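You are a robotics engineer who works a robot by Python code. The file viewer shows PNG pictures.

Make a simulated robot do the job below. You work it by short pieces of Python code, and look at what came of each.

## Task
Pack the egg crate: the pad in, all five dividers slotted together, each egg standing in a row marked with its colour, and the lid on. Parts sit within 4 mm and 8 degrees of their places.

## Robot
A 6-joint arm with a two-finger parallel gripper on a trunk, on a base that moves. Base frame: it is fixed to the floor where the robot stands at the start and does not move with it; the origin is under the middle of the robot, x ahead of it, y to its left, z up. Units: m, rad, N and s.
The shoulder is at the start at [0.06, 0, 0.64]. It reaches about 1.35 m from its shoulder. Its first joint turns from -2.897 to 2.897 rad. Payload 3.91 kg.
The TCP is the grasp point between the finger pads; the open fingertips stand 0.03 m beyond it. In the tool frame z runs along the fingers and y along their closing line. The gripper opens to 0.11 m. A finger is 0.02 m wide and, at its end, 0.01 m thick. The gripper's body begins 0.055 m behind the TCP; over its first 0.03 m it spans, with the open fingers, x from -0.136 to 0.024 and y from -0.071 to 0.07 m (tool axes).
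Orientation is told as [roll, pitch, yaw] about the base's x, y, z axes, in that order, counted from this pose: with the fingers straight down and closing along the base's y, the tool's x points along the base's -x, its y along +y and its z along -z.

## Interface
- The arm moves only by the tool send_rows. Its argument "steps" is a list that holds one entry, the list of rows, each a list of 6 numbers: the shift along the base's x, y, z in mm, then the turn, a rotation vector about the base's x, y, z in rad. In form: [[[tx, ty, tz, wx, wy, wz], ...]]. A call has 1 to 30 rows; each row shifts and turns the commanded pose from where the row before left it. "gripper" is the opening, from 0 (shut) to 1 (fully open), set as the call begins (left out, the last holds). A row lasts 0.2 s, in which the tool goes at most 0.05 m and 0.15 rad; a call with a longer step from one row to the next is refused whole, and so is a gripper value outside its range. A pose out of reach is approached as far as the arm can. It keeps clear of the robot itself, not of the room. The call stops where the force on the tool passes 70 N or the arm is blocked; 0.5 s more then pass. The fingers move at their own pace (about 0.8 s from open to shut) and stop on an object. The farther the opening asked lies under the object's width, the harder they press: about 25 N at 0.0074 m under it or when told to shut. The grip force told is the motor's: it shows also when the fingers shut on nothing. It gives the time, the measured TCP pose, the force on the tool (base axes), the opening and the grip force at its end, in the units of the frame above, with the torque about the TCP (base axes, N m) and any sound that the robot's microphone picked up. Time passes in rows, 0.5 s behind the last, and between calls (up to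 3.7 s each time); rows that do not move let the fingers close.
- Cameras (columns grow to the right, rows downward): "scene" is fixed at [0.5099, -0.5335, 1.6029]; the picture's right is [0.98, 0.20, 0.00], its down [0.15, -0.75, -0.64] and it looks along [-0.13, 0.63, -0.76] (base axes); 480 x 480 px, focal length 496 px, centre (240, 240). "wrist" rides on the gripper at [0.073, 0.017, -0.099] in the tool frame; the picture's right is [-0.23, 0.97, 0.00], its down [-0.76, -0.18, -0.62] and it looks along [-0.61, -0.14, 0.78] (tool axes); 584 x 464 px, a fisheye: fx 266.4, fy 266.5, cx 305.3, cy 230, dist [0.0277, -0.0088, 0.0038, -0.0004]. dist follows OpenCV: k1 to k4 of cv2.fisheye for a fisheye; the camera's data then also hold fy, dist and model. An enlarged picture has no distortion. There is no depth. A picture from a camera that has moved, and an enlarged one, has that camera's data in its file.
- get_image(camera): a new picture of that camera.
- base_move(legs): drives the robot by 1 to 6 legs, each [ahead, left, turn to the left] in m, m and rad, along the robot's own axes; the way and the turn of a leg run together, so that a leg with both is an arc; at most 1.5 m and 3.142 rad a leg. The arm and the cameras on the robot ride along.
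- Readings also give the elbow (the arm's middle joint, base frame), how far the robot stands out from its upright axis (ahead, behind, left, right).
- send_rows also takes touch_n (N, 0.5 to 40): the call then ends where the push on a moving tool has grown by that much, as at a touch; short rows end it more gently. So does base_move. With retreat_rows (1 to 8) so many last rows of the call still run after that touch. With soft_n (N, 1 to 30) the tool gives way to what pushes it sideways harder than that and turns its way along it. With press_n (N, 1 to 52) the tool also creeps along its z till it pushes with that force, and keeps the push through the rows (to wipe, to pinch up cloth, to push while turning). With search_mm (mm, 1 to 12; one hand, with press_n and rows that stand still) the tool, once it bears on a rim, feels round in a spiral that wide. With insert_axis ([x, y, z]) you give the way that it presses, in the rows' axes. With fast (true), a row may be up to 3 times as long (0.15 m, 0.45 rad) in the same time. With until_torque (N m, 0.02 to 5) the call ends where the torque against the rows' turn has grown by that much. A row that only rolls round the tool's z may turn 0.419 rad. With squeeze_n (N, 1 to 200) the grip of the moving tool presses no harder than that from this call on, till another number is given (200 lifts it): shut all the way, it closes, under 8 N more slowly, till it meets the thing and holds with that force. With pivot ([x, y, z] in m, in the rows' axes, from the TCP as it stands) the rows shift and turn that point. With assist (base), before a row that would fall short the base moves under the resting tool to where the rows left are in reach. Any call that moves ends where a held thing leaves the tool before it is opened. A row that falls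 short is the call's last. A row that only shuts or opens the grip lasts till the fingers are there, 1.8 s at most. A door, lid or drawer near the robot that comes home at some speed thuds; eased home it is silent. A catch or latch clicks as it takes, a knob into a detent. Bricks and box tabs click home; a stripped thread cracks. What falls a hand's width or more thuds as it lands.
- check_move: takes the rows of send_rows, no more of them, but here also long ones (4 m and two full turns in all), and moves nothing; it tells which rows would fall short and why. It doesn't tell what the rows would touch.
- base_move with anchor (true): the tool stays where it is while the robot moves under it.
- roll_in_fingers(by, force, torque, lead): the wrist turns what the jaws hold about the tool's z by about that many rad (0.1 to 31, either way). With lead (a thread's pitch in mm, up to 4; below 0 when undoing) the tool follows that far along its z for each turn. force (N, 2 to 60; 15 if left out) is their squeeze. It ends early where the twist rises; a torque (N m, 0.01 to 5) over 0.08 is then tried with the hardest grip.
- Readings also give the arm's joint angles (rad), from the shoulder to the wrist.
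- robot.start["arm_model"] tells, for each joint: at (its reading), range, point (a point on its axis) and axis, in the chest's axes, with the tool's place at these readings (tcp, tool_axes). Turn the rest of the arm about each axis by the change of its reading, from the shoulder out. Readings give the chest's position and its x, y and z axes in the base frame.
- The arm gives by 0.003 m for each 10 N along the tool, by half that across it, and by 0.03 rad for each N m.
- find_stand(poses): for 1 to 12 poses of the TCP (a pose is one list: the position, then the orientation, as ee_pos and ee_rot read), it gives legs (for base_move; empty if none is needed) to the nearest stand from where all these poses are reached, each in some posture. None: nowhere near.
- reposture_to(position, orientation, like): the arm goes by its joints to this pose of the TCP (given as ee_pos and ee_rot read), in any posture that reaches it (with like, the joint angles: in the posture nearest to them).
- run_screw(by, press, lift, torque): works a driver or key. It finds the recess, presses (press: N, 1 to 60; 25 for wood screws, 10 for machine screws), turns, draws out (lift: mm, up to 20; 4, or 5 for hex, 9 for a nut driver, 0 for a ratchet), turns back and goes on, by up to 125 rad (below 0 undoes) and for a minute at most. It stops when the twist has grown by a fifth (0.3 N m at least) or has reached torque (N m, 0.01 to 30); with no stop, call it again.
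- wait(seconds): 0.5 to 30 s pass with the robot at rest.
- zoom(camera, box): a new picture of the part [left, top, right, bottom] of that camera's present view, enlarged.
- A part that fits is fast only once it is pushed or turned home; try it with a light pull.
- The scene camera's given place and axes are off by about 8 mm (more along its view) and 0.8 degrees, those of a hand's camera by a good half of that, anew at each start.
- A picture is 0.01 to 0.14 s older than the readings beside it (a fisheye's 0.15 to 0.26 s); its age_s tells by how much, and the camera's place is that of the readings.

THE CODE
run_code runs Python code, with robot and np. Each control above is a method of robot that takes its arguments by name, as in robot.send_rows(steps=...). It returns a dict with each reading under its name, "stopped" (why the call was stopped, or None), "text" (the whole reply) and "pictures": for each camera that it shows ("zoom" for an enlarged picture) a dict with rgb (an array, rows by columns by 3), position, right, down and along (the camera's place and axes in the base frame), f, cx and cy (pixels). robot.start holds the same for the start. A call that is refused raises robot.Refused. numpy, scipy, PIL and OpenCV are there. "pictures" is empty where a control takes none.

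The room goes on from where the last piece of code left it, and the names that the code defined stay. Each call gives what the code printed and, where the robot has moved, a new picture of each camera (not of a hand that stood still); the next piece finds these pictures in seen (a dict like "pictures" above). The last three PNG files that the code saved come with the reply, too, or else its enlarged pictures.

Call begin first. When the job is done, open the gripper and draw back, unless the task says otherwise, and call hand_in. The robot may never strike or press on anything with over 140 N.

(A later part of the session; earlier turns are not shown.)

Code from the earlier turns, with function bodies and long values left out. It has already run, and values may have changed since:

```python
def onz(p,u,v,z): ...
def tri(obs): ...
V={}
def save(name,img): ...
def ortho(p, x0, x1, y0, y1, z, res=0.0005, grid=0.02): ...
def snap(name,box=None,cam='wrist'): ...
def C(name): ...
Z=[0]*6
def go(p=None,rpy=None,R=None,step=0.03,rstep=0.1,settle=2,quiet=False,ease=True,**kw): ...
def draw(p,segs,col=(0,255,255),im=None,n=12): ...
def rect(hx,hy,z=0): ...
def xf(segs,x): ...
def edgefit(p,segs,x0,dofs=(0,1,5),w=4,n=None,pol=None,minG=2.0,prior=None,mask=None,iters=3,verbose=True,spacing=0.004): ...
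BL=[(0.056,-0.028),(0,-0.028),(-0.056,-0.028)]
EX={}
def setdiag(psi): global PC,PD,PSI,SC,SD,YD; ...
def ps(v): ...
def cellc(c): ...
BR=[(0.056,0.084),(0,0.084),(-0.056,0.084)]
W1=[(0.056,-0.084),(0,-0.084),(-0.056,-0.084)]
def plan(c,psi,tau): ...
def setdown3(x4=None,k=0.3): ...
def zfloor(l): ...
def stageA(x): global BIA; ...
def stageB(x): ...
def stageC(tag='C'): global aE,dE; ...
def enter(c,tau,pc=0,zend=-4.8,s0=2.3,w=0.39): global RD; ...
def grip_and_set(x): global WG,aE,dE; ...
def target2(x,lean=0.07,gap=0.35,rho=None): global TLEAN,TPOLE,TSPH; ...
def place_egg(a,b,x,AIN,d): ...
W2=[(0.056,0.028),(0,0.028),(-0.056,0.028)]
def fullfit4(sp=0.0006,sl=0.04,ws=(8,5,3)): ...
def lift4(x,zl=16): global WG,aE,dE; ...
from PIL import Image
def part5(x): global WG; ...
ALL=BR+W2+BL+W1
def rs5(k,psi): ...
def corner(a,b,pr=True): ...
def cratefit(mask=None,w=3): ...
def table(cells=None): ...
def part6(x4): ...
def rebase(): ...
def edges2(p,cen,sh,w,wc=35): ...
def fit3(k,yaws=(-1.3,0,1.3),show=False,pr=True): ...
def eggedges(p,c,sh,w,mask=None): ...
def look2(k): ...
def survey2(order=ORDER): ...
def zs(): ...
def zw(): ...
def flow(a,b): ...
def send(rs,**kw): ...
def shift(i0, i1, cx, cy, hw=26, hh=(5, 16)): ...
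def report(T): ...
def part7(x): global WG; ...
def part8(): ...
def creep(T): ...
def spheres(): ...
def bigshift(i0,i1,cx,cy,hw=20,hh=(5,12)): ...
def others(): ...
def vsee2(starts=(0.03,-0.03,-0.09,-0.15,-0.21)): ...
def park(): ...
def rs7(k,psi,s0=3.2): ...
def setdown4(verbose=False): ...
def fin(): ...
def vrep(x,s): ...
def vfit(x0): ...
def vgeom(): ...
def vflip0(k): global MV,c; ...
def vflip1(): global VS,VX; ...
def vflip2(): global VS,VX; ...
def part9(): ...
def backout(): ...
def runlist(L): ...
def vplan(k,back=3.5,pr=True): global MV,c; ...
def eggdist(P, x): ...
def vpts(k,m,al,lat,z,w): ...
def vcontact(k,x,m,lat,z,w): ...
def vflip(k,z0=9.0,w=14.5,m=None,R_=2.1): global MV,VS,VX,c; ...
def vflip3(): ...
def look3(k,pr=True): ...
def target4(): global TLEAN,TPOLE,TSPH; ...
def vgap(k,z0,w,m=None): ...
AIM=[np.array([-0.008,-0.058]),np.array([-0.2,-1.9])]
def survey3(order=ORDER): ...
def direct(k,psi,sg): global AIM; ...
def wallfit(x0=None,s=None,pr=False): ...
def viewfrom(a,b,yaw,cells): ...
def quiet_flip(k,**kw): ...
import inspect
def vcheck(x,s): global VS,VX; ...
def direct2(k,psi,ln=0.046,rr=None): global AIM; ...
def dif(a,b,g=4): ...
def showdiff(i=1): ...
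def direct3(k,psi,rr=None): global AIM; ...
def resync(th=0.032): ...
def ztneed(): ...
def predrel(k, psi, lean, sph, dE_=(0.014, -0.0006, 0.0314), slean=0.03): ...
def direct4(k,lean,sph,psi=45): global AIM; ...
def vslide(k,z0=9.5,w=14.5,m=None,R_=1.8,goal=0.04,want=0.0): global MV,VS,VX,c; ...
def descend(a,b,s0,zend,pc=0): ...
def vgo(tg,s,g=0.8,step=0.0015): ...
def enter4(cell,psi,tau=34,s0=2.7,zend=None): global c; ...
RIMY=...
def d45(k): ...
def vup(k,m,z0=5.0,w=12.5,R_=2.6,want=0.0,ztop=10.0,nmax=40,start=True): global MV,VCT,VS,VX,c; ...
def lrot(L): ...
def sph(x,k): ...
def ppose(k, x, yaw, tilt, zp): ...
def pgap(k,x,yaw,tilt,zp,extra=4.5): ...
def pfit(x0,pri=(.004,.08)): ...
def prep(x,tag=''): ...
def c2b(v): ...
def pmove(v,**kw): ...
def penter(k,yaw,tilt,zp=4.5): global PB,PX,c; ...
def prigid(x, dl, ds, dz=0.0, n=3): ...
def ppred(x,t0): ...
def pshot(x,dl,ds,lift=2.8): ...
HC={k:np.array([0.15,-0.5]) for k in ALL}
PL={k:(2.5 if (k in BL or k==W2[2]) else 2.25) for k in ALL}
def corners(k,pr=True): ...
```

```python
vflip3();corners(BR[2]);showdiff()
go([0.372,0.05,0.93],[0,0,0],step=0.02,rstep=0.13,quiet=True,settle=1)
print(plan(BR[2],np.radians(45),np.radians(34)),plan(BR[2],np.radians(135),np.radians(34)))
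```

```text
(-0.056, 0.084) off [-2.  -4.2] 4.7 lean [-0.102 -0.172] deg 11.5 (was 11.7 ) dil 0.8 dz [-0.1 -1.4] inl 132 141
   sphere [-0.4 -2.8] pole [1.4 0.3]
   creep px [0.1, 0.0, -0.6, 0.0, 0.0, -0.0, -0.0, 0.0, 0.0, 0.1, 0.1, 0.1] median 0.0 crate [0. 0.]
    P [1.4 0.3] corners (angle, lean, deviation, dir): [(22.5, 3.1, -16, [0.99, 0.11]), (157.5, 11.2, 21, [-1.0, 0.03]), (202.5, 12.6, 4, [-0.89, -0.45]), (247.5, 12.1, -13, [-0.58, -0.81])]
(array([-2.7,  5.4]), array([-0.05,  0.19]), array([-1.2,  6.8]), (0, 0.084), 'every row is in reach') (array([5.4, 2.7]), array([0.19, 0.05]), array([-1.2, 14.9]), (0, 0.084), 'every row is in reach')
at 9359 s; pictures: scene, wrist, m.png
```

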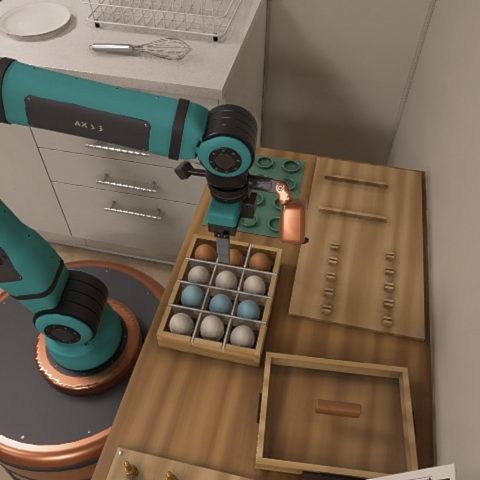

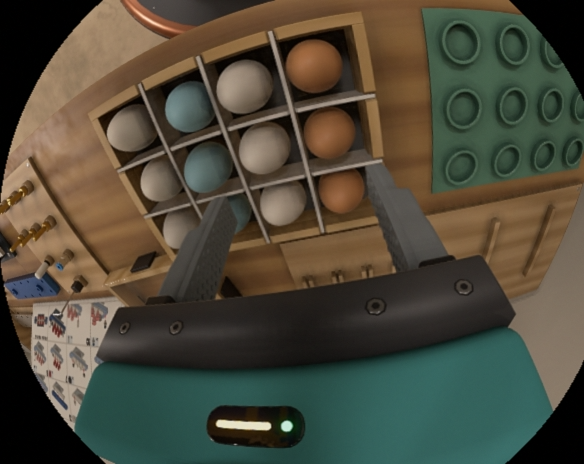

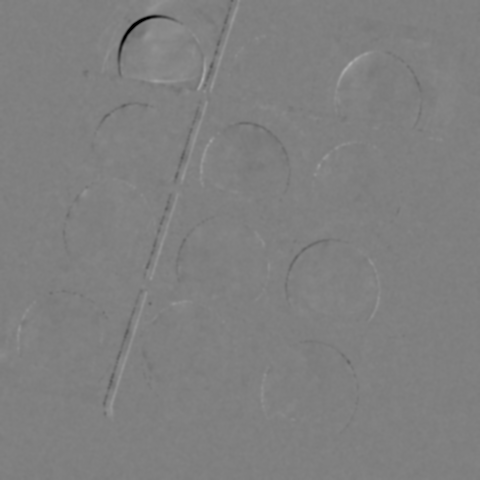

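```python
def d45(k): return direct4(k,(-0.030,-0.056),(-0.75,-(RIMY[k]-0.3)))
for k in (BR[1],BR[2],W2[0]):
    if not d45(k): break
    corners(k)
showdiff(3)
```

```text
== (0, 0.084) 45
section [-3.3  5. ] lean [-0.12  0.17]
   corner p,s,z [-2.2  4.5 31.4] crate [ 0.3708 -0.0036  0.8258 -0.0032]
   A bias p,z [0.12 0.49] (30, 31)
   in [[-1.0, 4.2, 0.7], [-1.0, 3.8, -1.4], [-0.3, 3.6, -1.8], [0.4, 3.1, -3.1, 'S', [-0.7, -0.5, -0.2]], [-0.6, 3.3, -4.1], [-0.2, 2.9, -6.8, 'S', [0.3, -0.1, -0.8]]] 0.0399
   B sphere [-0.04  1.82] was [-1.67  2.01] lean [-0.044  0.173] was [-0.122  0.17 ] (16, 30)
   w 0.0387 0.0387 3.9 [-0.28, -0.04, -0.7]
   full: shift p,s,z [0.5  0.33 0.1 ] lean change p,s [-0.062  0.034] inl 62 68
   full: shift p,s,z [-0.01  0.02  0.03] lean change p,s [-0.002  0.004] inl 58 66
   zt 5.7 gap 3.8 tries 13 off xy [-0.41  0.27] z 6.3 lean [-0.023 -0.058]
(0, 0.084) off [-2.  -3.7] 4.2 lean [-0.037 -0.096] deg 5.9 (was 5.9 ) dil 0.4 dz [0.5 0.1] inl 128 142
   sphere [-1.1 -3.2] pole [-0.4 -1.5]
   creep px [0.1, 1.0, -0.0, -0.0, 0.0, -0.0, -0.1, 0.0, -0.1, 0.1, 0.2, -0.0] median 0.0 crate [ 0. -0.]
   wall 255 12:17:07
    P [-0.4 -1.5] corners (angle, lean, deviation, dir): [(22.5, 10.8, 11, [0.83, 0.56]), (67.5, 11.3, -3, [0.42, 0.91]), (112.5, 10.3, -16, [-0.11, 0.99]), (157.5, 8.1, -26, [-0.66, 0.75]), (202.5, 5.3, -24, [-1.0, 0.02]), (247.5, 4.2, 7, [-0.27, -0.96]), (292.5, 6.3, 27, [0.76, -0.65]), (337.5, 9.0, 23, [1.0, 0.01])]
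== (-0.056, 0.084) 45
section [-2.7  5.4] lean [-0.05  0.19]
   corner p,s,z [-1.6  6.5 33.8] crate [ 0.3723 -0.0036  0.8246 -0.0013]
   A bias p,z [0.01 0.24] (26, 29)
   in [[-0.9, 3.7, 1.4], [-0.3, 3.9, -2.2], [-0.1, 3.8, -4.8], [0.0, 3.7, -6.2]] 0.0392
   B sphere [0.07 2.55] was [-1.66  2.24] lean [0.034 0.207] was [-0.049  0.194] (25, 31)
   w 0.0366 0.0366 5.6 [0.24, -0.39, -0.15]
   full: shift p,s,z [0.1  0.59 0.33] lean change p,s [-0.021  0.017] inl 68 70
   full: shift p,s,z [ 0.01 -0.   -0.01] lean change p,s [-0.001 -0.001] inl 67 71
   zt 5.1 gap 1.7 tries 5 off xy [-0.23  0.21] z 5.3 lean [-0.031 -0.057]
(-0.056, 0.084) off [-2.2 -3.7] 4.3 lean [-0.069 -0.094] deg 6.7 (was 6.7 ) dil 0.6 dz [-0.2 -0.8] inl 127 140
   sphere [-1.  -3.1] pole [ 0.3 -1.4]
   creep px [0.1, 0.0, 0.0, 0.0, 0.0, 0.0, -0.0, 0.0, 0.0, 0.1, 0.0, 0.1] median 0.0 crate [0. 0.]
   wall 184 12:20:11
    P [ 0.3 -1.4] corners (angle, lean, deviation, dir): [(22.5, 8.9, 18, [0.76, 0.65]), (67.5, 10.3, 8, [0.25, 0.97]), (112.5, 10.5, -4, [-0.32, 0.95]), (157.5, 9.5, -15, [-0.79, 0.61]), (202.5, 7.5, -21, [-1.0, -0.02]), (247.5, 5.5, -15, [-0.61, -0.79]), (292.5, 5.1, 8, [0.51, -0.86]), (337.5, 6.8, 21, [1.0, -0.02])]
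== (0.056, 0.028) 45
section [-1.4  5.2] lean [-0.09  0.19]
   corner p,s,z [-0.1  4.9 29.5] crate [ 0.3709 -0.0038  0.8261 -0.0011]
   A bias p,z [0.11 0.23] (31, 31)
   in [[-0.6, 3.6, 1.3], [-0.8, 3.9, -1.5], [-0.8, 4.2, -3.5], [0.3, 3.1, -5.5, 'S', [-0.1, 0.6, 0.2]]] 0.0396
   B sphere [-0.43  2.3 ] was [-1.17  2.18] lean [-0.051  0.198] was [-0.088  0.192] (24, 27)
   w 0.0382 0.0382 3.8 [-0.29, 0.25, -0.37]
   full: shift p,s,z [0.2  0.01 0.16] lean change p,s [-0.025  0.023] inl 61 70
   full: shift p,s,z [-0.04 -0.04  0.01] lean change p,s [0.003 0.003] inl 60 72
   zt 4.8 gap 1.6 tries 15 off xy [0.32 0.31] z 5.7 lean [-0.026 -0.055]
(0.056, 0.028) off [-2.1 -3. ] 3.6 lean [-0.068 -0.085] deg 6.2 (was 6.1 ) dil 0.5 dz [0.4 0.1] inl 130 143
   sphere [-1.1 -2.9] pole [ 0.1 -1.3]
   creep px [0.1, 0.0, 0.0, 0.0, 0.0, 0.0, 0.0, 0.0, 0.0, 0.1, 0.0, 0.1] median 0.0 crate [0. 0.]
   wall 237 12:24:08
    P [ 0.1 -1.3] corners (angle, lean, deviation, dir): [(22.5, 9.1, 21, [0.73, 0.68]), (67.5, 10.5, 8, [0.26, 0.97]), (112.5, 10.5, -7, [-0.27, 0.96]), (157.5, 9.2, -20, [-0.74, 0.68]), (247.5, 4.3, -19, [-0.66, -0.75]), (292.5, 4.2, 17, [0.64, -0.77])]
at 9531 s; pictures: scene, wrist, m.png
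```

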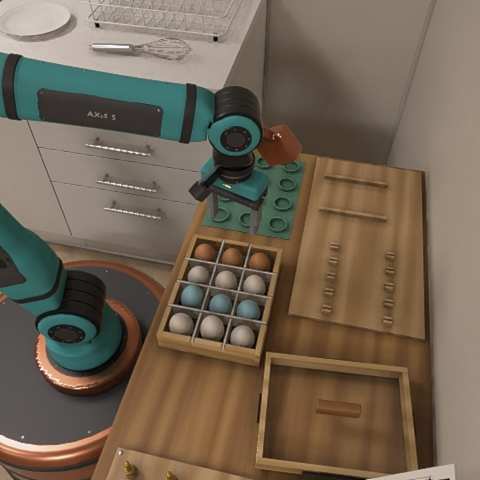

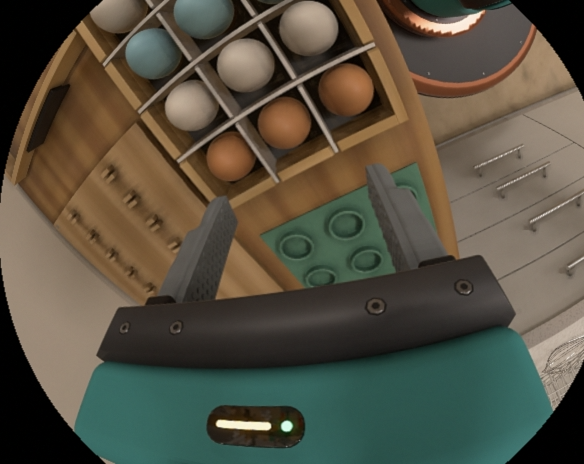

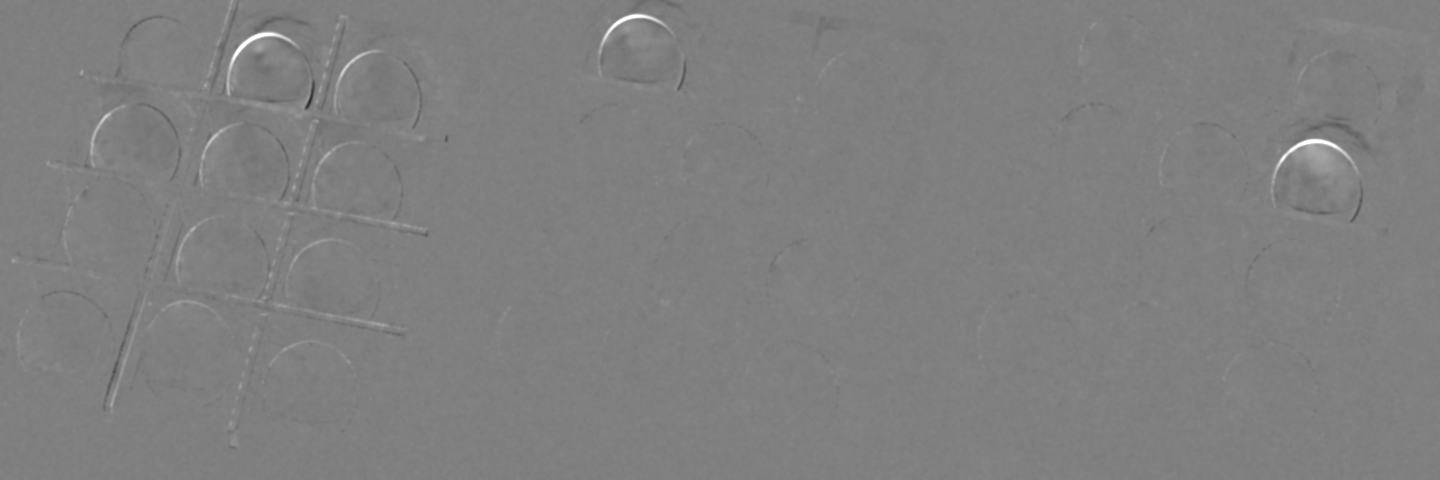

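```python
import gc; gc.collect()
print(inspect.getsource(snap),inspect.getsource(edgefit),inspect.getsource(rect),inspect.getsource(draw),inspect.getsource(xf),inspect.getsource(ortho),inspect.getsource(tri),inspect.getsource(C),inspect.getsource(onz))
go([0.42,0.0,1.0],[0,0,0],step=0.025,rstep=0.13,quiet=True,settle=0)
go([0.56,-0.17,1.0],[0,0,0],step=0.025,gripper=0.6,settle=4)
snap('lidA');snap('lids',[240,330,440,480],'scene')
```

```text
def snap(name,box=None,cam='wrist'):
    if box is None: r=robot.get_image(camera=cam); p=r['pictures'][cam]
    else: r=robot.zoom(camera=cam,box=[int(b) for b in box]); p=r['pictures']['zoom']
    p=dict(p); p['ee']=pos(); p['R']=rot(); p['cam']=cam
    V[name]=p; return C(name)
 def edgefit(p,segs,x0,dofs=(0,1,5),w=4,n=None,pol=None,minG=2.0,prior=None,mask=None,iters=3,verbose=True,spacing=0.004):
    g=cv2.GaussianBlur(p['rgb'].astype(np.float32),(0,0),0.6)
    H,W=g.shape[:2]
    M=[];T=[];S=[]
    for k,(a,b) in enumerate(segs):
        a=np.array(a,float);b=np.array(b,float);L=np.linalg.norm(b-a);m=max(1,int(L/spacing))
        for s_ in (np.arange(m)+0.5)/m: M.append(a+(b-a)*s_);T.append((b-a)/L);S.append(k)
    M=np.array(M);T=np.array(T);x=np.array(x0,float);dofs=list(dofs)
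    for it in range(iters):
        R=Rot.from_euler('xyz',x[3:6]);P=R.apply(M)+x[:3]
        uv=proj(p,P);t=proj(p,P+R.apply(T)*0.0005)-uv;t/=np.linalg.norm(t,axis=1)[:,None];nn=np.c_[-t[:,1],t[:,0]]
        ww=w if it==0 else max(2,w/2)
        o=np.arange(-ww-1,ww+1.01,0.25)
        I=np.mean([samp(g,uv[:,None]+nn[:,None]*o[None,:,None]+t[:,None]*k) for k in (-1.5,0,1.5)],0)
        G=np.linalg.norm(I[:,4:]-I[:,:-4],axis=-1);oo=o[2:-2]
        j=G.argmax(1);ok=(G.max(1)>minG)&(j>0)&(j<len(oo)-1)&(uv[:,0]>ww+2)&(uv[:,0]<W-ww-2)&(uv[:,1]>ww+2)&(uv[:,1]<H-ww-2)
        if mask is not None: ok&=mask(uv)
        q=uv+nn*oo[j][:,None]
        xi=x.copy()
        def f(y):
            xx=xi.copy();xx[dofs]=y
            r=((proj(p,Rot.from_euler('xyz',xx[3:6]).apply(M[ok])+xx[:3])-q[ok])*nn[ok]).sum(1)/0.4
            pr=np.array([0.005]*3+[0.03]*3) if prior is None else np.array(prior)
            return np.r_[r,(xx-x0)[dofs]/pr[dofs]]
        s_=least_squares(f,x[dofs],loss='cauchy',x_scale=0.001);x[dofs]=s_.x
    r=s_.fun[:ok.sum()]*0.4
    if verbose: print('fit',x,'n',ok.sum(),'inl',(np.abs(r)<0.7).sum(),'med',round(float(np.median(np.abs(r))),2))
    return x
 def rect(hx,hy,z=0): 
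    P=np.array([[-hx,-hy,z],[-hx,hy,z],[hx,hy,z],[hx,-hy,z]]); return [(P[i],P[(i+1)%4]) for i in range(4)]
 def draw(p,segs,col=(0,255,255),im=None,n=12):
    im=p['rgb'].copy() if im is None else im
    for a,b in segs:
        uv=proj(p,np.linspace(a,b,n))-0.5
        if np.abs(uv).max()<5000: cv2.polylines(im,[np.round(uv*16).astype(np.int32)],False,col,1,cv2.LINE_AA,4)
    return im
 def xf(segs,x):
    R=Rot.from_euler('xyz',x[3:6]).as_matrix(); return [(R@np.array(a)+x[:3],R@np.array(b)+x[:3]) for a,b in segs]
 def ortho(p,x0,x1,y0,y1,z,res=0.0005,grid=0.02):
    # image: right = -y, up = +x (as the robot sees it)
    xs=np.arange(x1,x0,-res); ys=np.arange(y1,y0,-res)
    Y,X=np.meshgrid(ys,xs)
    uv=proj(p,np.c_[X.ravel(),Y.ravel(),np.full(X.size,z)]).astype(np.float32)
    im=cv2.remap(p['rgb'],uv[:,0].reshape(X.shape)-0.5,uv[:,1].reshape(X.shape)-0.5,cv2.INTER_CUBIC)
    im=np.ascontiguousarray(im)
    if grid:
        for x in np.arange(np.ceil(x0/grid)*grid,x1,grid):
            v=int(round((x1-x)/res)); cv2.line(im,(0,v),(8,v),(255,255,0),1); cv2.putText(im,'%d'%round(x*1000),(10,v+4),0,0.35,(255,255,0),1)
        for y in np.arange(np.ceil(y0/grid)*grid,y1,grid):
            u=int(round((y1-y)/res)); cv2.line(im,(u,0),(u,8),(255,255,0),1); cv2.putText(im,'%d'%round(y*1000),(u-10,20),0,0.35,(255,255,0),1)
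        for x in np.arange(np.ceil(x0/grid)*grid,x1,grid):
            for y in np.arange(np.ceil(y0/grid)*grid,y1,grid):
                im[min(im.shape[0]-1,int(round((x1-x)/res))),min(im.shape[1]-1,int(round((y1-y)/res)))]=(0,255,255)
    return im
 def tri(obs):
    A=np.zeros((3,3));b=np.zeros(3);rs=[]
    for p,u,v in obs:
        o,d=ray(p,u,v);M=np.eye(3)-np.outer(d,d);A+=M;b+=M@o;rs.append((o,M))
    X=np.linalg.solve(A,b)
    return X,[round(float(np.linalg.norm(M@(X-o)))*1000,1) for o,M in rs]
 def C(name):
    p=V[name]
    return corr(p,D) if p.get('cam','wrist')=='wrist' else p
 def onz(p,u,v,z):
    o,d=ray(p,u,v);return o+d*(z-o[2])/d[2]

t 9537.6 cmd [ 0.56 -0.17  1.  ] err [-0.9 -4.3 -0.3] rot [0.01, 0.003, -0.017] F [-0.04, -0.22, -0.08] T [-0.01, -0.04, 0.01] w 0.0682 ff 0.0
at 9538 s; pictures: scene, wrist, 12507_zoom.png
```

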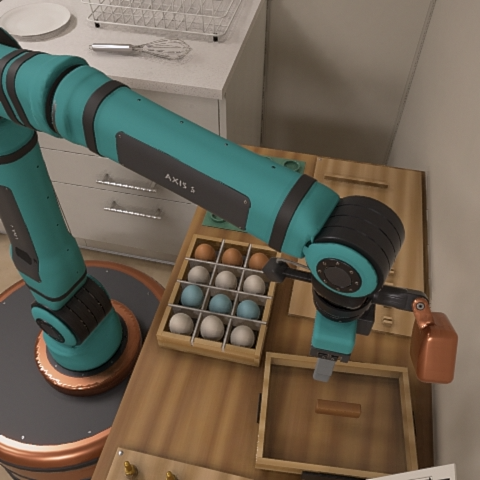

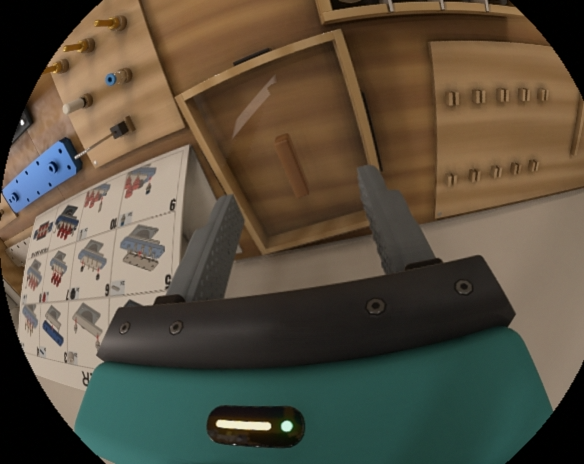

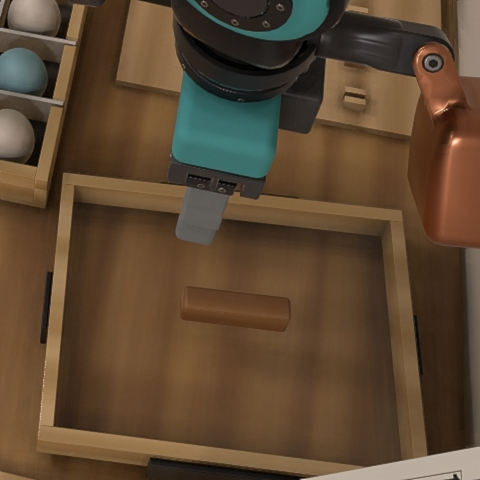

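```python
snap('lidAz',[160,10,400,270])
go([0.48,-0.12,0.97],[0,0,0],step=0.02,settle=4,quiet=True,gripper=1.0);snap('lidB');snap('lidBz',[120,60,400,340])
go([0.60,-0.19,0.97],[0,0,0],step=0.02,settle=4,quiet=True);snap('lidC');snap('lidCz',[160,0,440,260])
for nm in ('lidAz','lidBz','lidCz'): print(V[nm]['rgb'].shape)
save('a',V['lidAz']['rgb']);save('b',V['lidBz']['rgb']);save('c',V['lidCz']['rgb'])
```

```text
(584, 584, 3)
(584, 584, 3)
(584, 584, 3)
at 9543 s; pictures: scene, wrist, a.png, b.png, c.png
```

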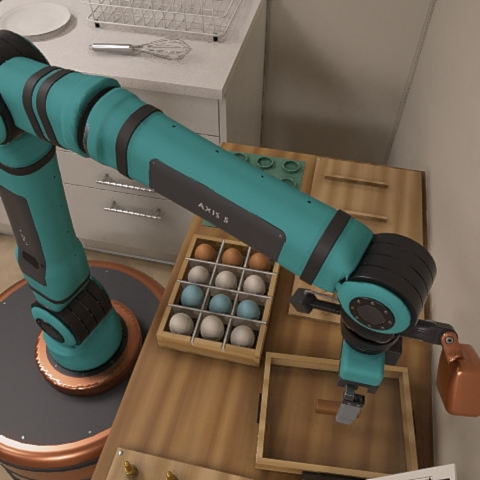

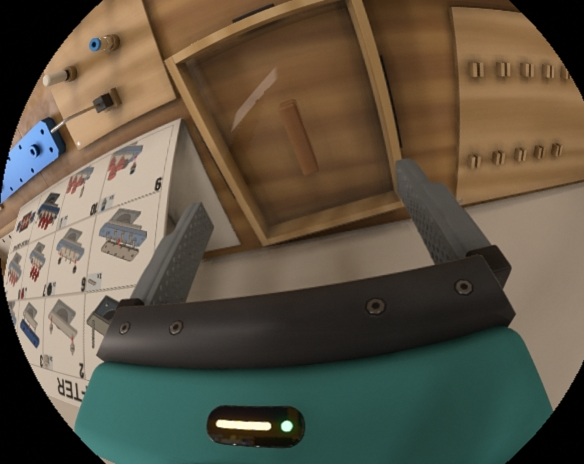

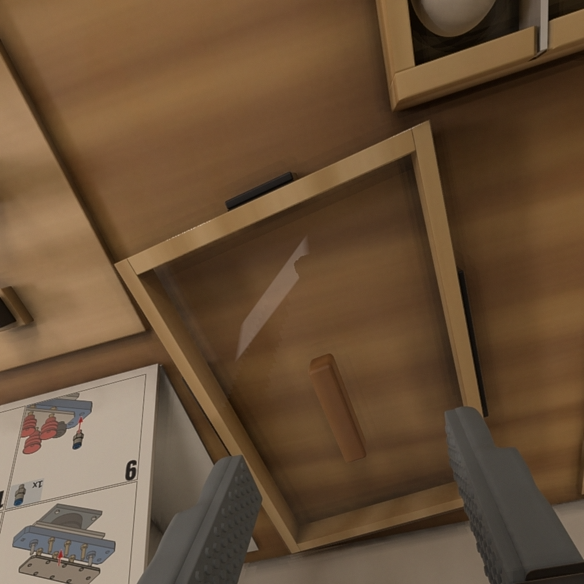

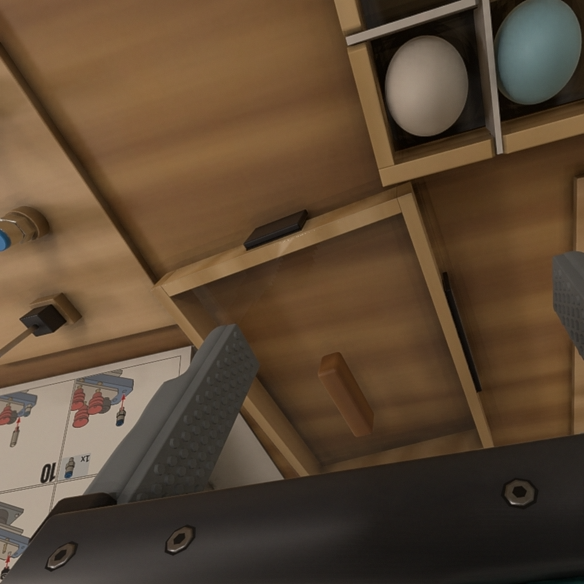

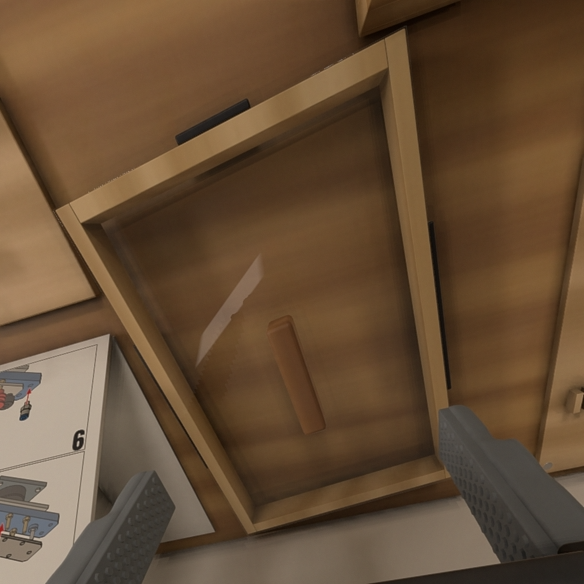

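```python
A_,B_,C_=C('lidAz'),C('lidBz'),C('lidCz')
for nm,obs in dict(nearP=[(A_,429,121),(B_,410,183),(C_,404,28)],nearM=[(A_,115,263),(B_,156,285),(C_,56,210)],farM=[(A_,292,553),(C_,248,534)],
  hn1=[(A_,311,369),(B_,319,374),(C_,268,330)],hn2=[(A_,331,361),(B_,339,365),(C_,291,322)],hf1=[(A_,346,461),(B_,355,436),(C_,305,434)],hf2=[(A_,366,456),(B_,373,432),(C_,326,428)],
  tab1=[(A_,228,208),(B_,246,246),(C_,177,143)],tab2=[(A_,294,179),(B_,304,223),(C_,250,107)],tabS1=[(A_,462,271),(B_,446,272),(C_,433,223)],tabS2=[(A_,488,416),(B_,481,391),(C_,451,387)],
  sheet=[(A_,160,365),(C_,112,333)]).items(): print(nm,tri(obs))
snap('hz',[270,85,340,185]);snap('tz',[215,0,295,60])
save('a',V['hz']['rgb']);save('b',V['tz']['rgb'])
```

```text
nearP (array([ 0.4703, -0.1097,  0.8061]), [2.2, 1.4, 1.2])
nearM (array([ 0.4886, -0.297 ,  0.8092]), [1.0, 1.9, 1.4])
farM (array([ 0.7122, -0.2653,  0.8357]), [0.1, 0.1])
hn1 (array([ 0.566 , -0.2005,  0.8439]), [0.5, 0.0, 0.5])
hn2 (array([ 0.5667, -0.1877,  0.8366]), [0.4, 0.7, 0.4])
hf1 (array([ 0.6328, -0.1964,  0.8433]), [0.3, 0.1, 0.3])
hf2 (array([ 0.6328, -0.1819,  0.8424]), [0.5, 0.5, 0.6])
tab1 (array([ 0.4799, -0.2232,  0.8079]), [1.0, 0.3, 0.8])
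tab2 (array([ 0.4764, -0.1836,  0.8024]), [1.3, 1.1, 1.5])
tabS1 (array([ 0.5442, -0.0965,  0.7862]), [3.4, 4.8, 3.1])
tabS2 (array([ 0.639 , -0.0916,  0.8128]), [1.1, 0.4, 1.0])
sheet (array([ 0.5494, -0.3042,  0.8072]), [0.5, 0.5])
at 9543 s; pictures: a.png, b.png
```

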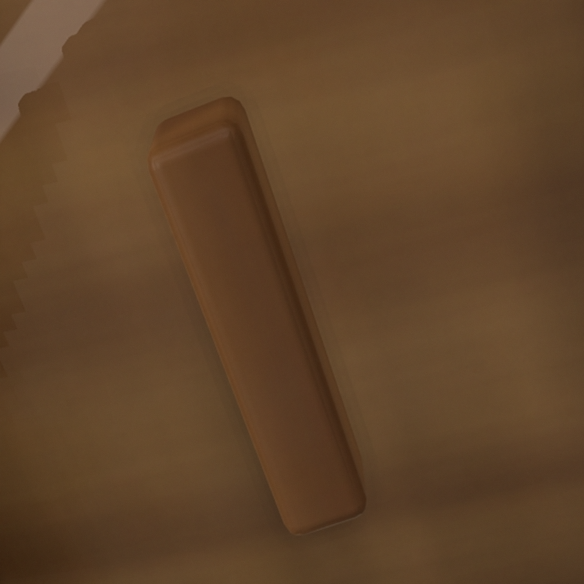

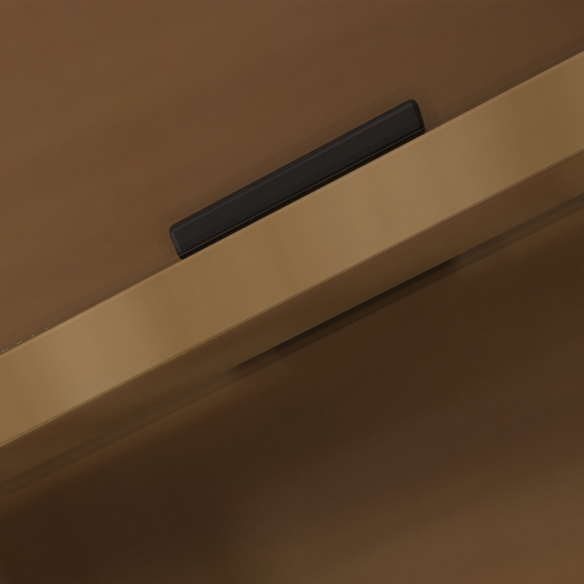

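```python
send([Z]*3);snap('lidC');snap('lidCz',[160,0,440,260]);C_=C('lidCz')
LS=rect(0.121,0.093)+rect(0.112,0.084)
ims=[]
for nm in ('lidCz','lidAz','lidBz'):
    p_=C(nm);x_=np.array([0.600,-0.192,0.822,0,0,0.095])
    for w_ in (14,8,4): x_=edgefit(p_,LS,x_,dofs=(0,1,2,5),w=w_,prior=[.01,.01,.02,.01,.01,.05],verbose=(w_==4))
    ims.append(draw(p_,xf(LS,x_)))
save('m',np.hstack(ims))
```

```text
fit [ 0.602  -0.1914  0.8159  0.      0.      0.0912] n 399 inl 363 med 0.24
fit [ 0.6014 -0.1924  0.8157  0.      0.      0.0909] n 371 inl 351 med 0.01
fit [ 0.6006 -0.1921  0.8164  0.      0.      0.0914] n 299 inl 252 med 0.24
at 9544 s; pictures: scene, wrist, m.png
```

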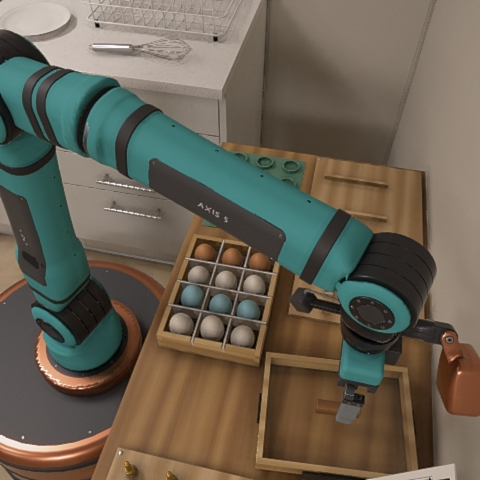

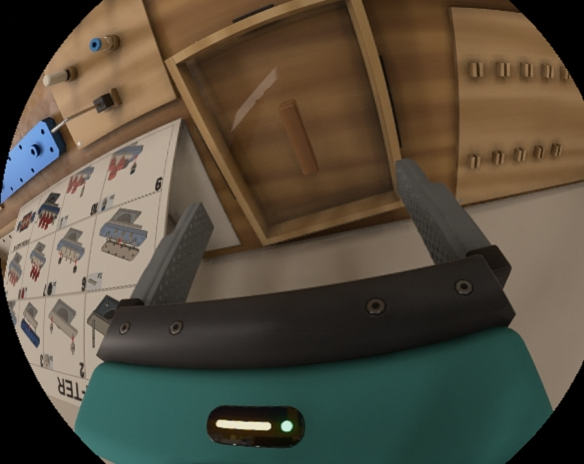

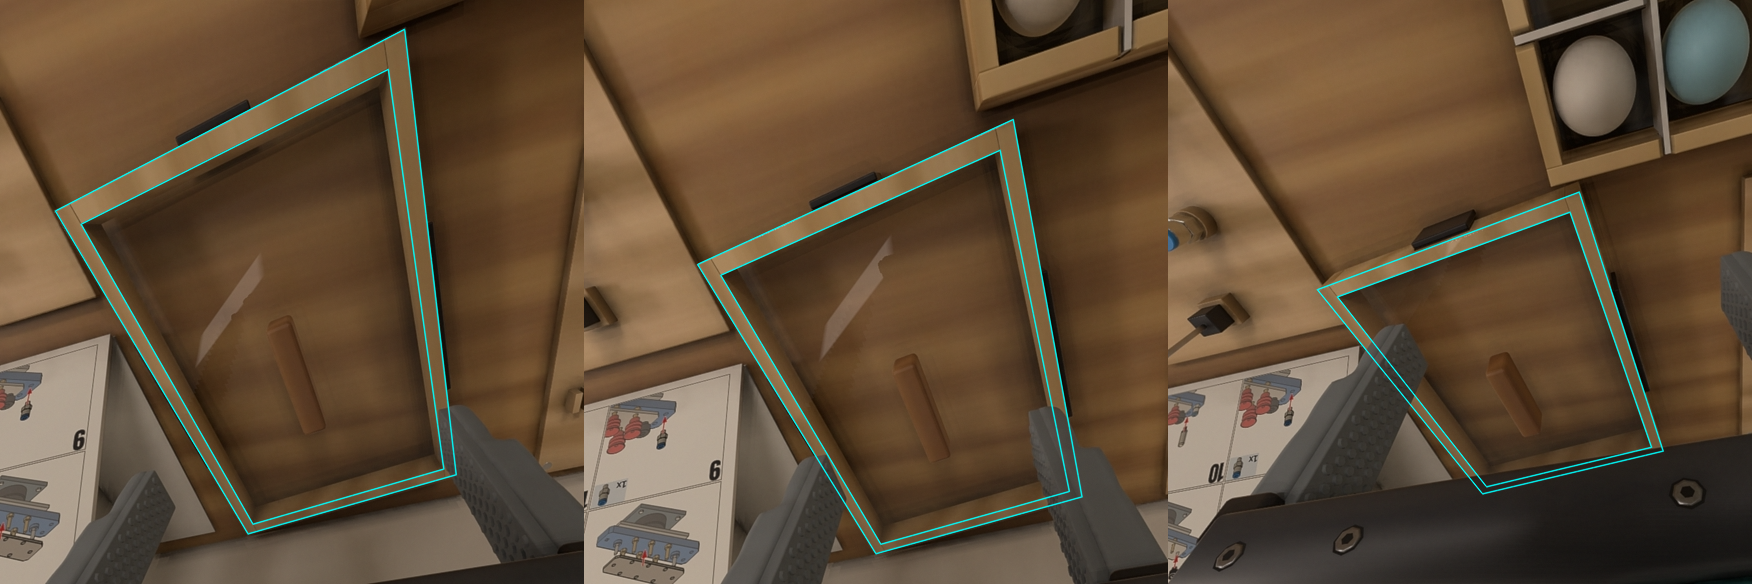

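```python
LID=np.array([0.6015,-0.192,0.816,0,0,0.0912])
go([0.40,-0.02,0.97],[0,0,0],step=0.025,settle=0,quiet=True,gripper=0.7)
go([0.372,0.05,0.93],[0,0,0],step=0.02,rstep=0.13,quiet=True,settle=2);rebase()
survey3()
NM={k:n_+str(i) for L_,n_ in ((BR,'BR'),(W2,'W2_'),(BL,'BL'),(W1,'W1_')) for i,k in enumerate(L_)}
def table():
    for k in ALL:
        x=EX[k];o=[]
        for p_ in (45,-45,135,-135):
            setdiag(np.radians(p_));sec=ps(x[:2]+0.005*x[6:]-cellc(k))*1000
            if sec[1]>0: o.append((p_,np.round(sec,1).tolist()))
        print(NM[k].ljust(5),'%4.1f deg %3.1f mm'%(np.degrees(np.hypot(*x[6:])),np.linalg.norm(x[:2]-k)*1000),'dir %4.0f'%np.degrees(np.arctan2(x[7],x[6])),'sph',np.round(sph(x,k),1),'pole',np.round(sph(x,k)-18*x[6:],1),o)
table()
```

```text
4.9 -> (0.056, 0.084) off [-2.9 -2.9] 4.1 lean [-0.09  -0.116] deg 8.4 (was 8.7 ) dil 0.0 dz [0.5 0.8 0.1] inl 193 209
 5.9 -> (0, 0.084) off [-2.  -3.7] 4.2 lean [-0.028 -0.103] deg 6.1 (was 6.2 ) dil 0.3 dz [-0.1  0.4  0.2] inl 198 213
 6.7 -> (-0.056, 0.084) off [-2.5 -3.7] 4.4 lean [-0.082 -0.108] deg 7.7 (was 7.9 ) dil -0.0 dz [ 0.2  0.8 -0.4] inl 198 211
 6.2 -> (0.056, 0.028) off [-2. -3.] 3.7 lean [-0.053 -0.101] deg 6.5 (was 6.7 ) dil -0.0 dz [0.5 0.5 0.7] inl 202 213
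 5.6 -> (0, 0.028) off [-1.4 -4.5] 4.7 lean [-0.018 -0.178] deg 10.3 (was 10.5 ) dil 0.2 dz [0.2 0.1 0.3] inl 205 212
 8.3 -> (-0.056, 0.028) off [-0.1 -4.6] 4.6 lean [ 0.06  -0.146] deg 9.0 (was 9.3 ) dil 0.1 dz [ 0.1  0.5 -0.1] inl 205 212
 7.7 -> (0.056, -0.028) off [-2.  -4.5] 5.0 lean [-0.105 -0.185] deg 12.2 (was 12.2 ) dil 0.1 dz [0.2 0.2 0.2] inl 196 208
 6.3 -> (0, -0.028) off [ 1.6 -3.9] 4.2 lean [ 0.034 -0.116] deg 6.9 (was 7.1 ) dil 0.3 dz [-0.2  0.1  0.3] inl 206 210
 7.1 -> (-0.056, -0.028) off [1.1 3.4] 3.6 lean [0.011 0.13 ] deg 7.5 (was 7.3 ) dil 0.8 dz [-0.6 -0.4 -1.2] inl 197 206
 4.4 -> (0.056, -0.084) off [-0.6 -4. ] 4.0 lean [ 0.016 -0.122] deg 7.1 (was 7.3 ) dil 0.1 dz [0.6 0.6 0.4] inl 204 213
 6.0 -> (0, -0.084) off [-2.1  2.6] 3.4 lean [-0.085  0.057] deg 5.9 (was 5.7 ) dil 0.3 dz [ 0.1  0.3 -0.4] inl 200 212
 8.1 -> (-0.056, -0.084) off [-2.4 -2.8] 3.7 lean [-0.129 -0.118] deg 10.0 (was 10.2 ) dil -1.2 dz [ 2.1  2.6 -7.5] inl 198 215
spheres [[-1.4, -2.4], [-1.2, -3.1], [-1.1, -2.9], [-1.2, -2.7], [-0.9, -3.2], [-0.4, -3.4], [-0.9, -3.3], [1.3, -3.2], [1.0, 1.7], [-0.9, -3.5], [-1.4, 1.5], [-1.2, -1.9]]
poles [[0.2, -0.3], [-0.7, -1.3], [0.4, -0.9], [-0.3, -0.9], [-0.6, -0.0], [-1.5, -0.7], [1.0, -0.0], [0.7, -1.1], [0.8, -0.6], [-1.2, -1.3], [0.2, 0.5], [1.1, 0.2]]
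BR0    8.4 deg 4.1 mm dir -128 sph [-1.4 -2.4] pole [ 0.2 -0.3] [(45, [-0.1, 5.6]), (135, [5.6, 0.1])]
BR1    6.1 deg 4.2 mm dir -105 sph [-1.2 -3.1] pole [-0.7 -1.3] [(45, [-1.9, 4.9]), (135, [4.9, 1.9])]
BR2    7.7 deg 4.4 mm dir -127 sph [-1.1 -2.9] pole [ 0.4 -0.9] [(45, [-1.8, 5.0]), (135, [5.0, 1.8])]
W2_0   6.5 deg 3.7 mm dir -118 sph [-1.2 -2.7] pole [-0.3 -0.9] [(45, [-0.4, 4.6]), (135, [4.6, 0.4])]
W2_1  10.3 deg 4.7 mm dir  -96 sph [-0.9 -3.2] pole [-0.6 -0. ] [(45, [-2.8, 4.9]), (135, [4.9, 2.8])]
W2_2   9.0 deg 4.6 mm dir  -68 sph [-0.4 -3.4] pole [-1.5 -0.7] [(45, [-4.3, 3.2]), (135, [3.2, 4.3])]
BL0   12.2 deg 5.0 mm dir -120 sph [-0.9 -3.3] pole [ 1. -0.] [(45, [-1.6, 6.1]), (135, [6.1, 1.6])]
BL1    6.9 deg 4.2 mm dir  -73 sph [ 1.3 -3.2] pole [ 0.7 -1.1] [(45, [-4.4, 1.9]), (135, [1.9, 4.4])]
BL2    7.5 deg 3.6 mm dir   85 sph [1.  1.7] pole [ 0.8 -0.6] [(-45, [4.1, 1.7]), (-135, [-1.7, 4.1])]
W1_0   7.1 deg 4.0 mm dir  -83 sph [-0.9 -3.5] pole [-1.2 -1.3] [(45, [-2.1, 3.6]), (135, [3.6, 2.1])]
W1_1   5.9 deg 3.4 mm dir  146 sph [-1.4  1.5] pole [0.2 0.5] [(-45, [0.7, 4.3]), (-135, [-4.3, 0.7])]
W1_2  10.0 deg 3.7 mm dir -137 sph [-1.2 -1.9] pole [1.1 0.2] [(45, [-0.3, 3.7]), (135, [3.7, 0.3])]
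at 9626 s; pictures: scene, wrist, m.png
```

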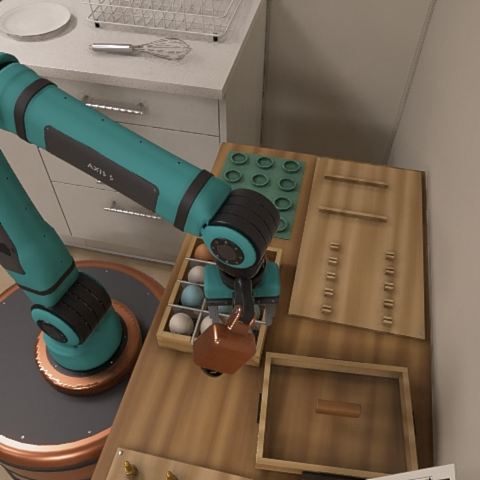

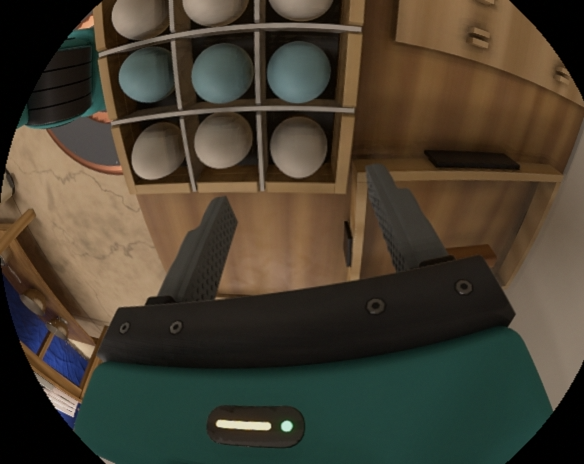

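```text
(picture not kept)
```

```python
for k in ALL: HC[k]=np.array([-0.15,-0.8]);PL[k]=2.5 if (k in BL or k==W2[2]) else 2.3
for k in (BR[0],W2[0]): HC[k]=np.array([-0.2,-0.5]);PL[k]=2.1
HC[W2[2]]=np.array([0.05,-1.0]);HC[BL[1]]=np.array([0.2,-0.75]);HC[BL[2]]=np.array([0,-0.8]);HC[BL[0]]=np.array([0.1,-0.8])
for k,p_ in ((BR[0],45),(BR[1],45),(BR[2],45),(W2[0],45),(W2[2],135),(W2[2],45),(BL[1],135),(W1[0],45)):
    print(NM[k],p_,[(float(a),float(b),float(c_),NM[d]) for a,b,c_,d in (predrel(k,p_,(0.022,0.05),(0.65,1.5)),predrel(k,p_,(-0.028,0.05),(-1.0,1.5)))])
for k in (W2[1],BL[0],W1[2]): print(NM[k],vgap(k,9,14.5));corners(k)
```

```text
BR0 45 [(8.7, 25.5, 29.0, 'BR1'), (9.6, 23.0, 27.0, 'BR1')]
BR1 45 [(8.6, 0.4, 2.2, 'BR0'), (9.5, 1.6, 6.0, 'BR0')]
BR2 45 [(8.3, 0.5, 2.2, 'BR1'), (9.2, 1.7, 5.9, 'BR1')]
W2_0 45 [(9.6, 0.6, 0.3, 'BR0'), (10.5, 0.6, 0.3, 'BR0')]
W2_2 135 [(10.9, 0.3, 1.5, 'BR2'), (10.0, 0.3, 0.4, 'BR2')]
W2_2 45 [(10.7, 0.3, 0.4, 'BR2'), (11.6, 0.3, 0.5, 'BR2')]
BL1 135 [(10.8, 0.4, 0.3, 'W2_1'), (9.8, 0.3, 0.5, 'W2_1')]
W1_0 45 [(10.4, 0.4, 0.3, 'BL0'), (11.4, 0.4, 0.4, 'BL0')]
W2_1 (-28.3, 4.4)
    P [-0.6 -0. ] corners (angle, lean, deviation, dir): [(22.5, 8.8, -19, [1.0, 0.06]), (67.5, 6.6, -21, [0.68, 0.73]), (112.5, 5.0, -4, [-0.31, 0.95]), (157.5, 5.9, 18, [-1.0, 0.09]), (202.5, 8.1, 21, [-0.73, -0.69]), (247.5, 10.0, 13, [-0.16, -0.99]), (292.5, 10.8, 2, [0.42, -0.91]), (337.5, 10.4, -10, [0.85, -0.53])]
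BL0 (-28.9, 2.4)
    P [ 1. -0.] corners (angle, lean, deviation, dir): [(22.5, 5.2, -13, [0.99, 0.16]), (67.5, 5.5, 18, [0.08, 1.0]), (112.5, 8.2, 26, [-0.74, 0.67]), (157.5, 10.8, 18, [-1.0, 0.08]), (202.5, 12.2, 6, [-0.88, -0.47]), (247.5, 12.1, -8, [-0.51, -0.86]), (292.5, 10.4, -20, [0.04, -1.0]), (337.5, 7.7, -26, [0.67, -0.75])]
W1_2 (-26.8, 45.1)
    P [1.1 0.2] corners (angle, lean, deviation, dir): [(22.5, 3.5, -25, [1.0, -0.05]), (157.5, 11.2, 23, [-1.0, -0.01]), (202.5, 12.8, 7, [-0.87, -0.49]), (247.5, 12.6, -11, [-0.55, -0.84]), (292.5, 10.5, -27, [-0.08, -1.0])]
at 9626 s; pictures: none, as the robot has not moved
```

```python
def dplus(k,psi=45,dy=0.0,dx=0.0):
    V_=HC[k]+np.array([0.414,1.0])*PL[k]
    lean=np.array([0.024,0.05])+({45:(0,0),135:(0.015,0.01),-135:(0.02,0),-45:(0.005,0)}[psi])
    ok=direct4(k,lean,V_+np.array([-0.15+dx,0.02+dy]),psi=psi)
    if ok: print('    aimed',np.round(AIM[1],2),np.round(AIM[0],3))
    return ok
quiet_flip(W2[1],m=(-0.05,1),R_=1.9) and dplus(BR[0]); showdiff(2)
```

```text
== (0, 0.028) m [-0.05  1.  ] pole 0.0 1.9 contact -28.4 gap 5.5
   V [-22.2   1.1  10.5] sphere [-0.8  0.5] lean [-0.075  0.003] pole [0.5 0.4] (70, 72) [0.1 0.1 0.4]
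   pushed 5.6
   V [-17.    0.7  12.5] sphere [ 1.6 -1.4] lean [ 0.068 -0.093] pole [0.4 0.2] (56, 56) [ 0.4  0.1 -0.2]
(0, 0.028) off [2.5 2.7] 3.7 lean [0.116 0.082] deg 8.1 (was 8.2 ) dil 1.0 dz [-0.9 -1.3] inl 143 144
   sphere [1.5 1.3] pole [-0.6 -0.2]
   creep px [0.1, 0.0, 0.0, 0.0, 1.2, 0.0, -0.0, 0.0, 0.0, 0.1, 0.1, 0.0] median 0.0 crate [0. 0.]
== (0.056, 0.084) 45
section [-0.1  5.6] lean [-0.02  0.15]
   corner p,s,z [ 1.4  6.9 31.2] crate [ 0.371  -0.003   0.8266 -0.0022]
   A bias p,z [-0.21  0.13] (25, 31)
   in [[-0.4, 2.9, 2.1], [0.5, 2.4, -1.0], [0.7, 3.5, -4.5], [-0.9, 3.2, -6.3]] 0.0393
   B sphere [-0.92  2.67] was [-0.7   2.72] lean [-0.027  0.159] was [-0.019  0.146] (24, 31)
   w 0.0387 0.0387 5.8 [0.21, -0.07, -0.49]
   full: shift p,s,z [0.02 0.08 0.19] lean change p,s [-0.004  0.022] inl 71 72
   full: shift p,s,z [0.04 0.12 0.12] lean change p,s [0.001 0.006] inl 70 72
   zt 9.2 gap 25.1 tries 6 off xy [0.14 0.04] z 9.9 lean [0.027 0.053]
(0.056, 0.084) off [1.2 2.3] 2.6 lean [0.07  0.086] deg 6.3 (was 6.4 ) dil 0.9 dz [-0.1 -1.2] inl 137 144
   sphere [1.  0.6] pole [-0.3 -0.9]
   creep px [-1.0, 0.0, 0.0, -0.0, -1.1, 0.0, -0.1, -0.0, 0.0, 0.0, 0.0, 0.1] median 0.0 crate [0. 0.]
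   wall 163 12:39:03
    aimed [0.52 1.62] [0.024 0.05 ]
at 9721 s; pictures: scene, wrist, m.png
```

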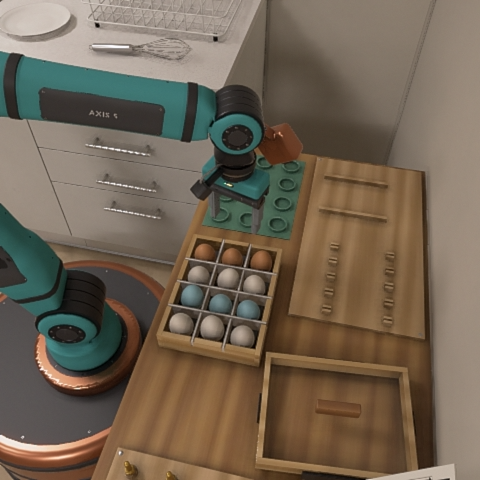

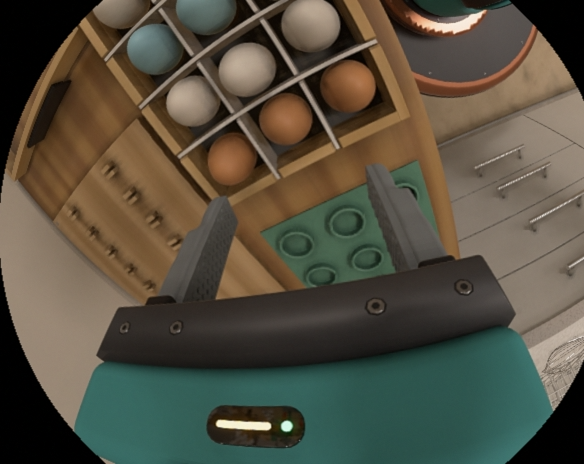

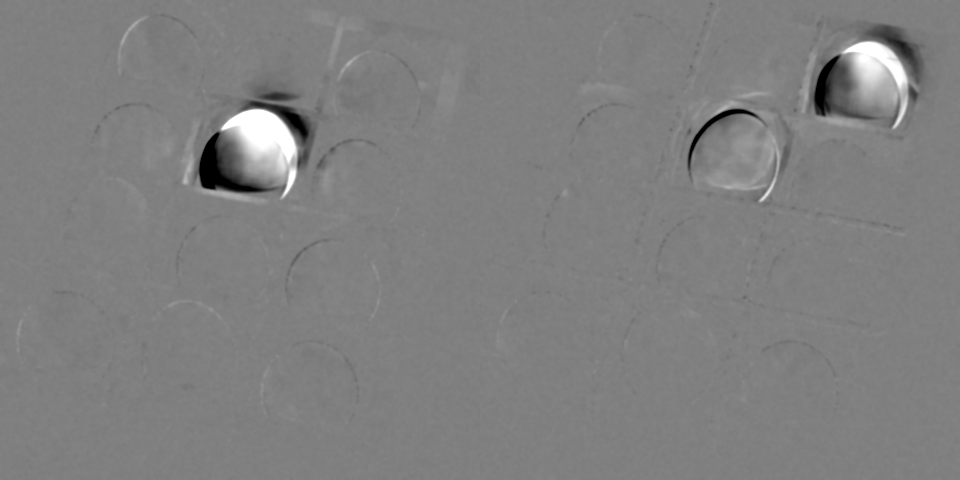

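```python
def dplus(k,psi=45,y=1.7,x=0.65):
    lean=np.array([0.014,0.041])+({45:(0,0),135:(0.02,0.012),-135:(0.025,0),-45:(0.01,0)}[psi])
    return direct4(k,lean,(x,y),psi=psi)
dplus(BR[1],y=1.85) and dplus(BR[2],y=1.7); showdiff(2)
```

```text
== (0, 0.084) 45
section [-1.9  4.9] lean [-0.05  0.09]
   corner p,s,z [ 1.   5.6 31.9] crate [ 0.3704 -0.0038  0.8252 -0.0022]
   A bias p,z [-0.05  0.52] (27, 31)
   in [[-0.5, 3.5, 0.9], [-0.4, 2.4, -2.0], [-0.7, 2.9, -3.6], [-0.3, 3.6, -4.6], [-0.4, 3.6, -6.2]] 0.0396
   B sphere [-0.13  3.27] was [-1.39  3.04] lean [-0.001  0.123] was [-0.053  0.093] (19, 31)
   w 0.0387 0.0387 4.8 [-0.14, -0.16, -0.92]
   full: shift p,s,z [ 0.08 -0.06 -0.14] lean change p,s [-0.025 -0.003] inl 68 70
   full: shift p,s,z [0.02 0.08 0.06] lean change p,s [0.003 0.004] inl 69 71
   zt 8.2 gap 4.8 tries 5 off xy [-0.19 -0.  ] z 8.9 lean [0.011 0.044]
(0, 0.084) off [0.4 3.3] 3.4 lean [0.022 0.08 ] deg 4.7 (was 4.9 ) dil 0.4 dz [ 0.3 -0.1] inl 142 144
   sphere [0.6 2. ] pole [0.2 0.5]
   creep px [1.3, -0.8, 0.0, 0.0, -0.2, 0.0, -0.0, 0.0, 0.0, 0.1, 0.1, 0.0] median 0.0 crate [0. 0.]
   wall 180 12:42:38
== (-0.056, 0.084) 45
section [-1.8  5. ] lean [-0.02  0.13]
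   corner p,s,z [-1.5  4.5 32.3] crate [ 0.3734 -0.0036  0.8233 -0.0033]
   A bias p,z [ 0.06 -0.12] (30, 32)
   in [[-1.0, 3.1, 1.0], [0.4, 3.2, -1.7], [-1.2, 3.1, -4.6], [-1.1, 3.1, -5.4], [0.1, 3.2, -5.8]] 0.0393
   B sphere [-0.06  3.08] was [-1.25  2.81] lean [0.039 0.163] was [-0.018  0.134] (22, 30)
   w 0.0368 0.0368 6.1 [0.38, 0.05, -0.47]
   full: shift p,s,z [0.19 0.52 0.49] lean change p,s [-0.022  0.047] inl 70 71
   full: shift p,s,z [0.   0.04 0.06] lean change p,s [-0.002 -0.003] inl 69 71
   zt 6.9 gap 2.0 tries 8 off xy [-0.24  0.02] z 8.0 lean [0.01  0.043]
(-0.056, 0.084) off [1.3 3.1] 3.4 lean [0.033 0.068] deg 4.3 (was 4.3 ) dil 0.3 dz [ 0.7 -0.7] inl 143 144
   sphere [1.4 2.1] pole [0.8 0.8]
   creep px [0.0, 0.0, -7.0, 0.0, -1.0, 0.0, -0.0, -0.0, 0.0, 0.1, 0.0, -0.1] median 0.0 crate [0. 0.]
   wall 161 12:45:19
at 9828 s; pictures: scene, wrist, m.png
```

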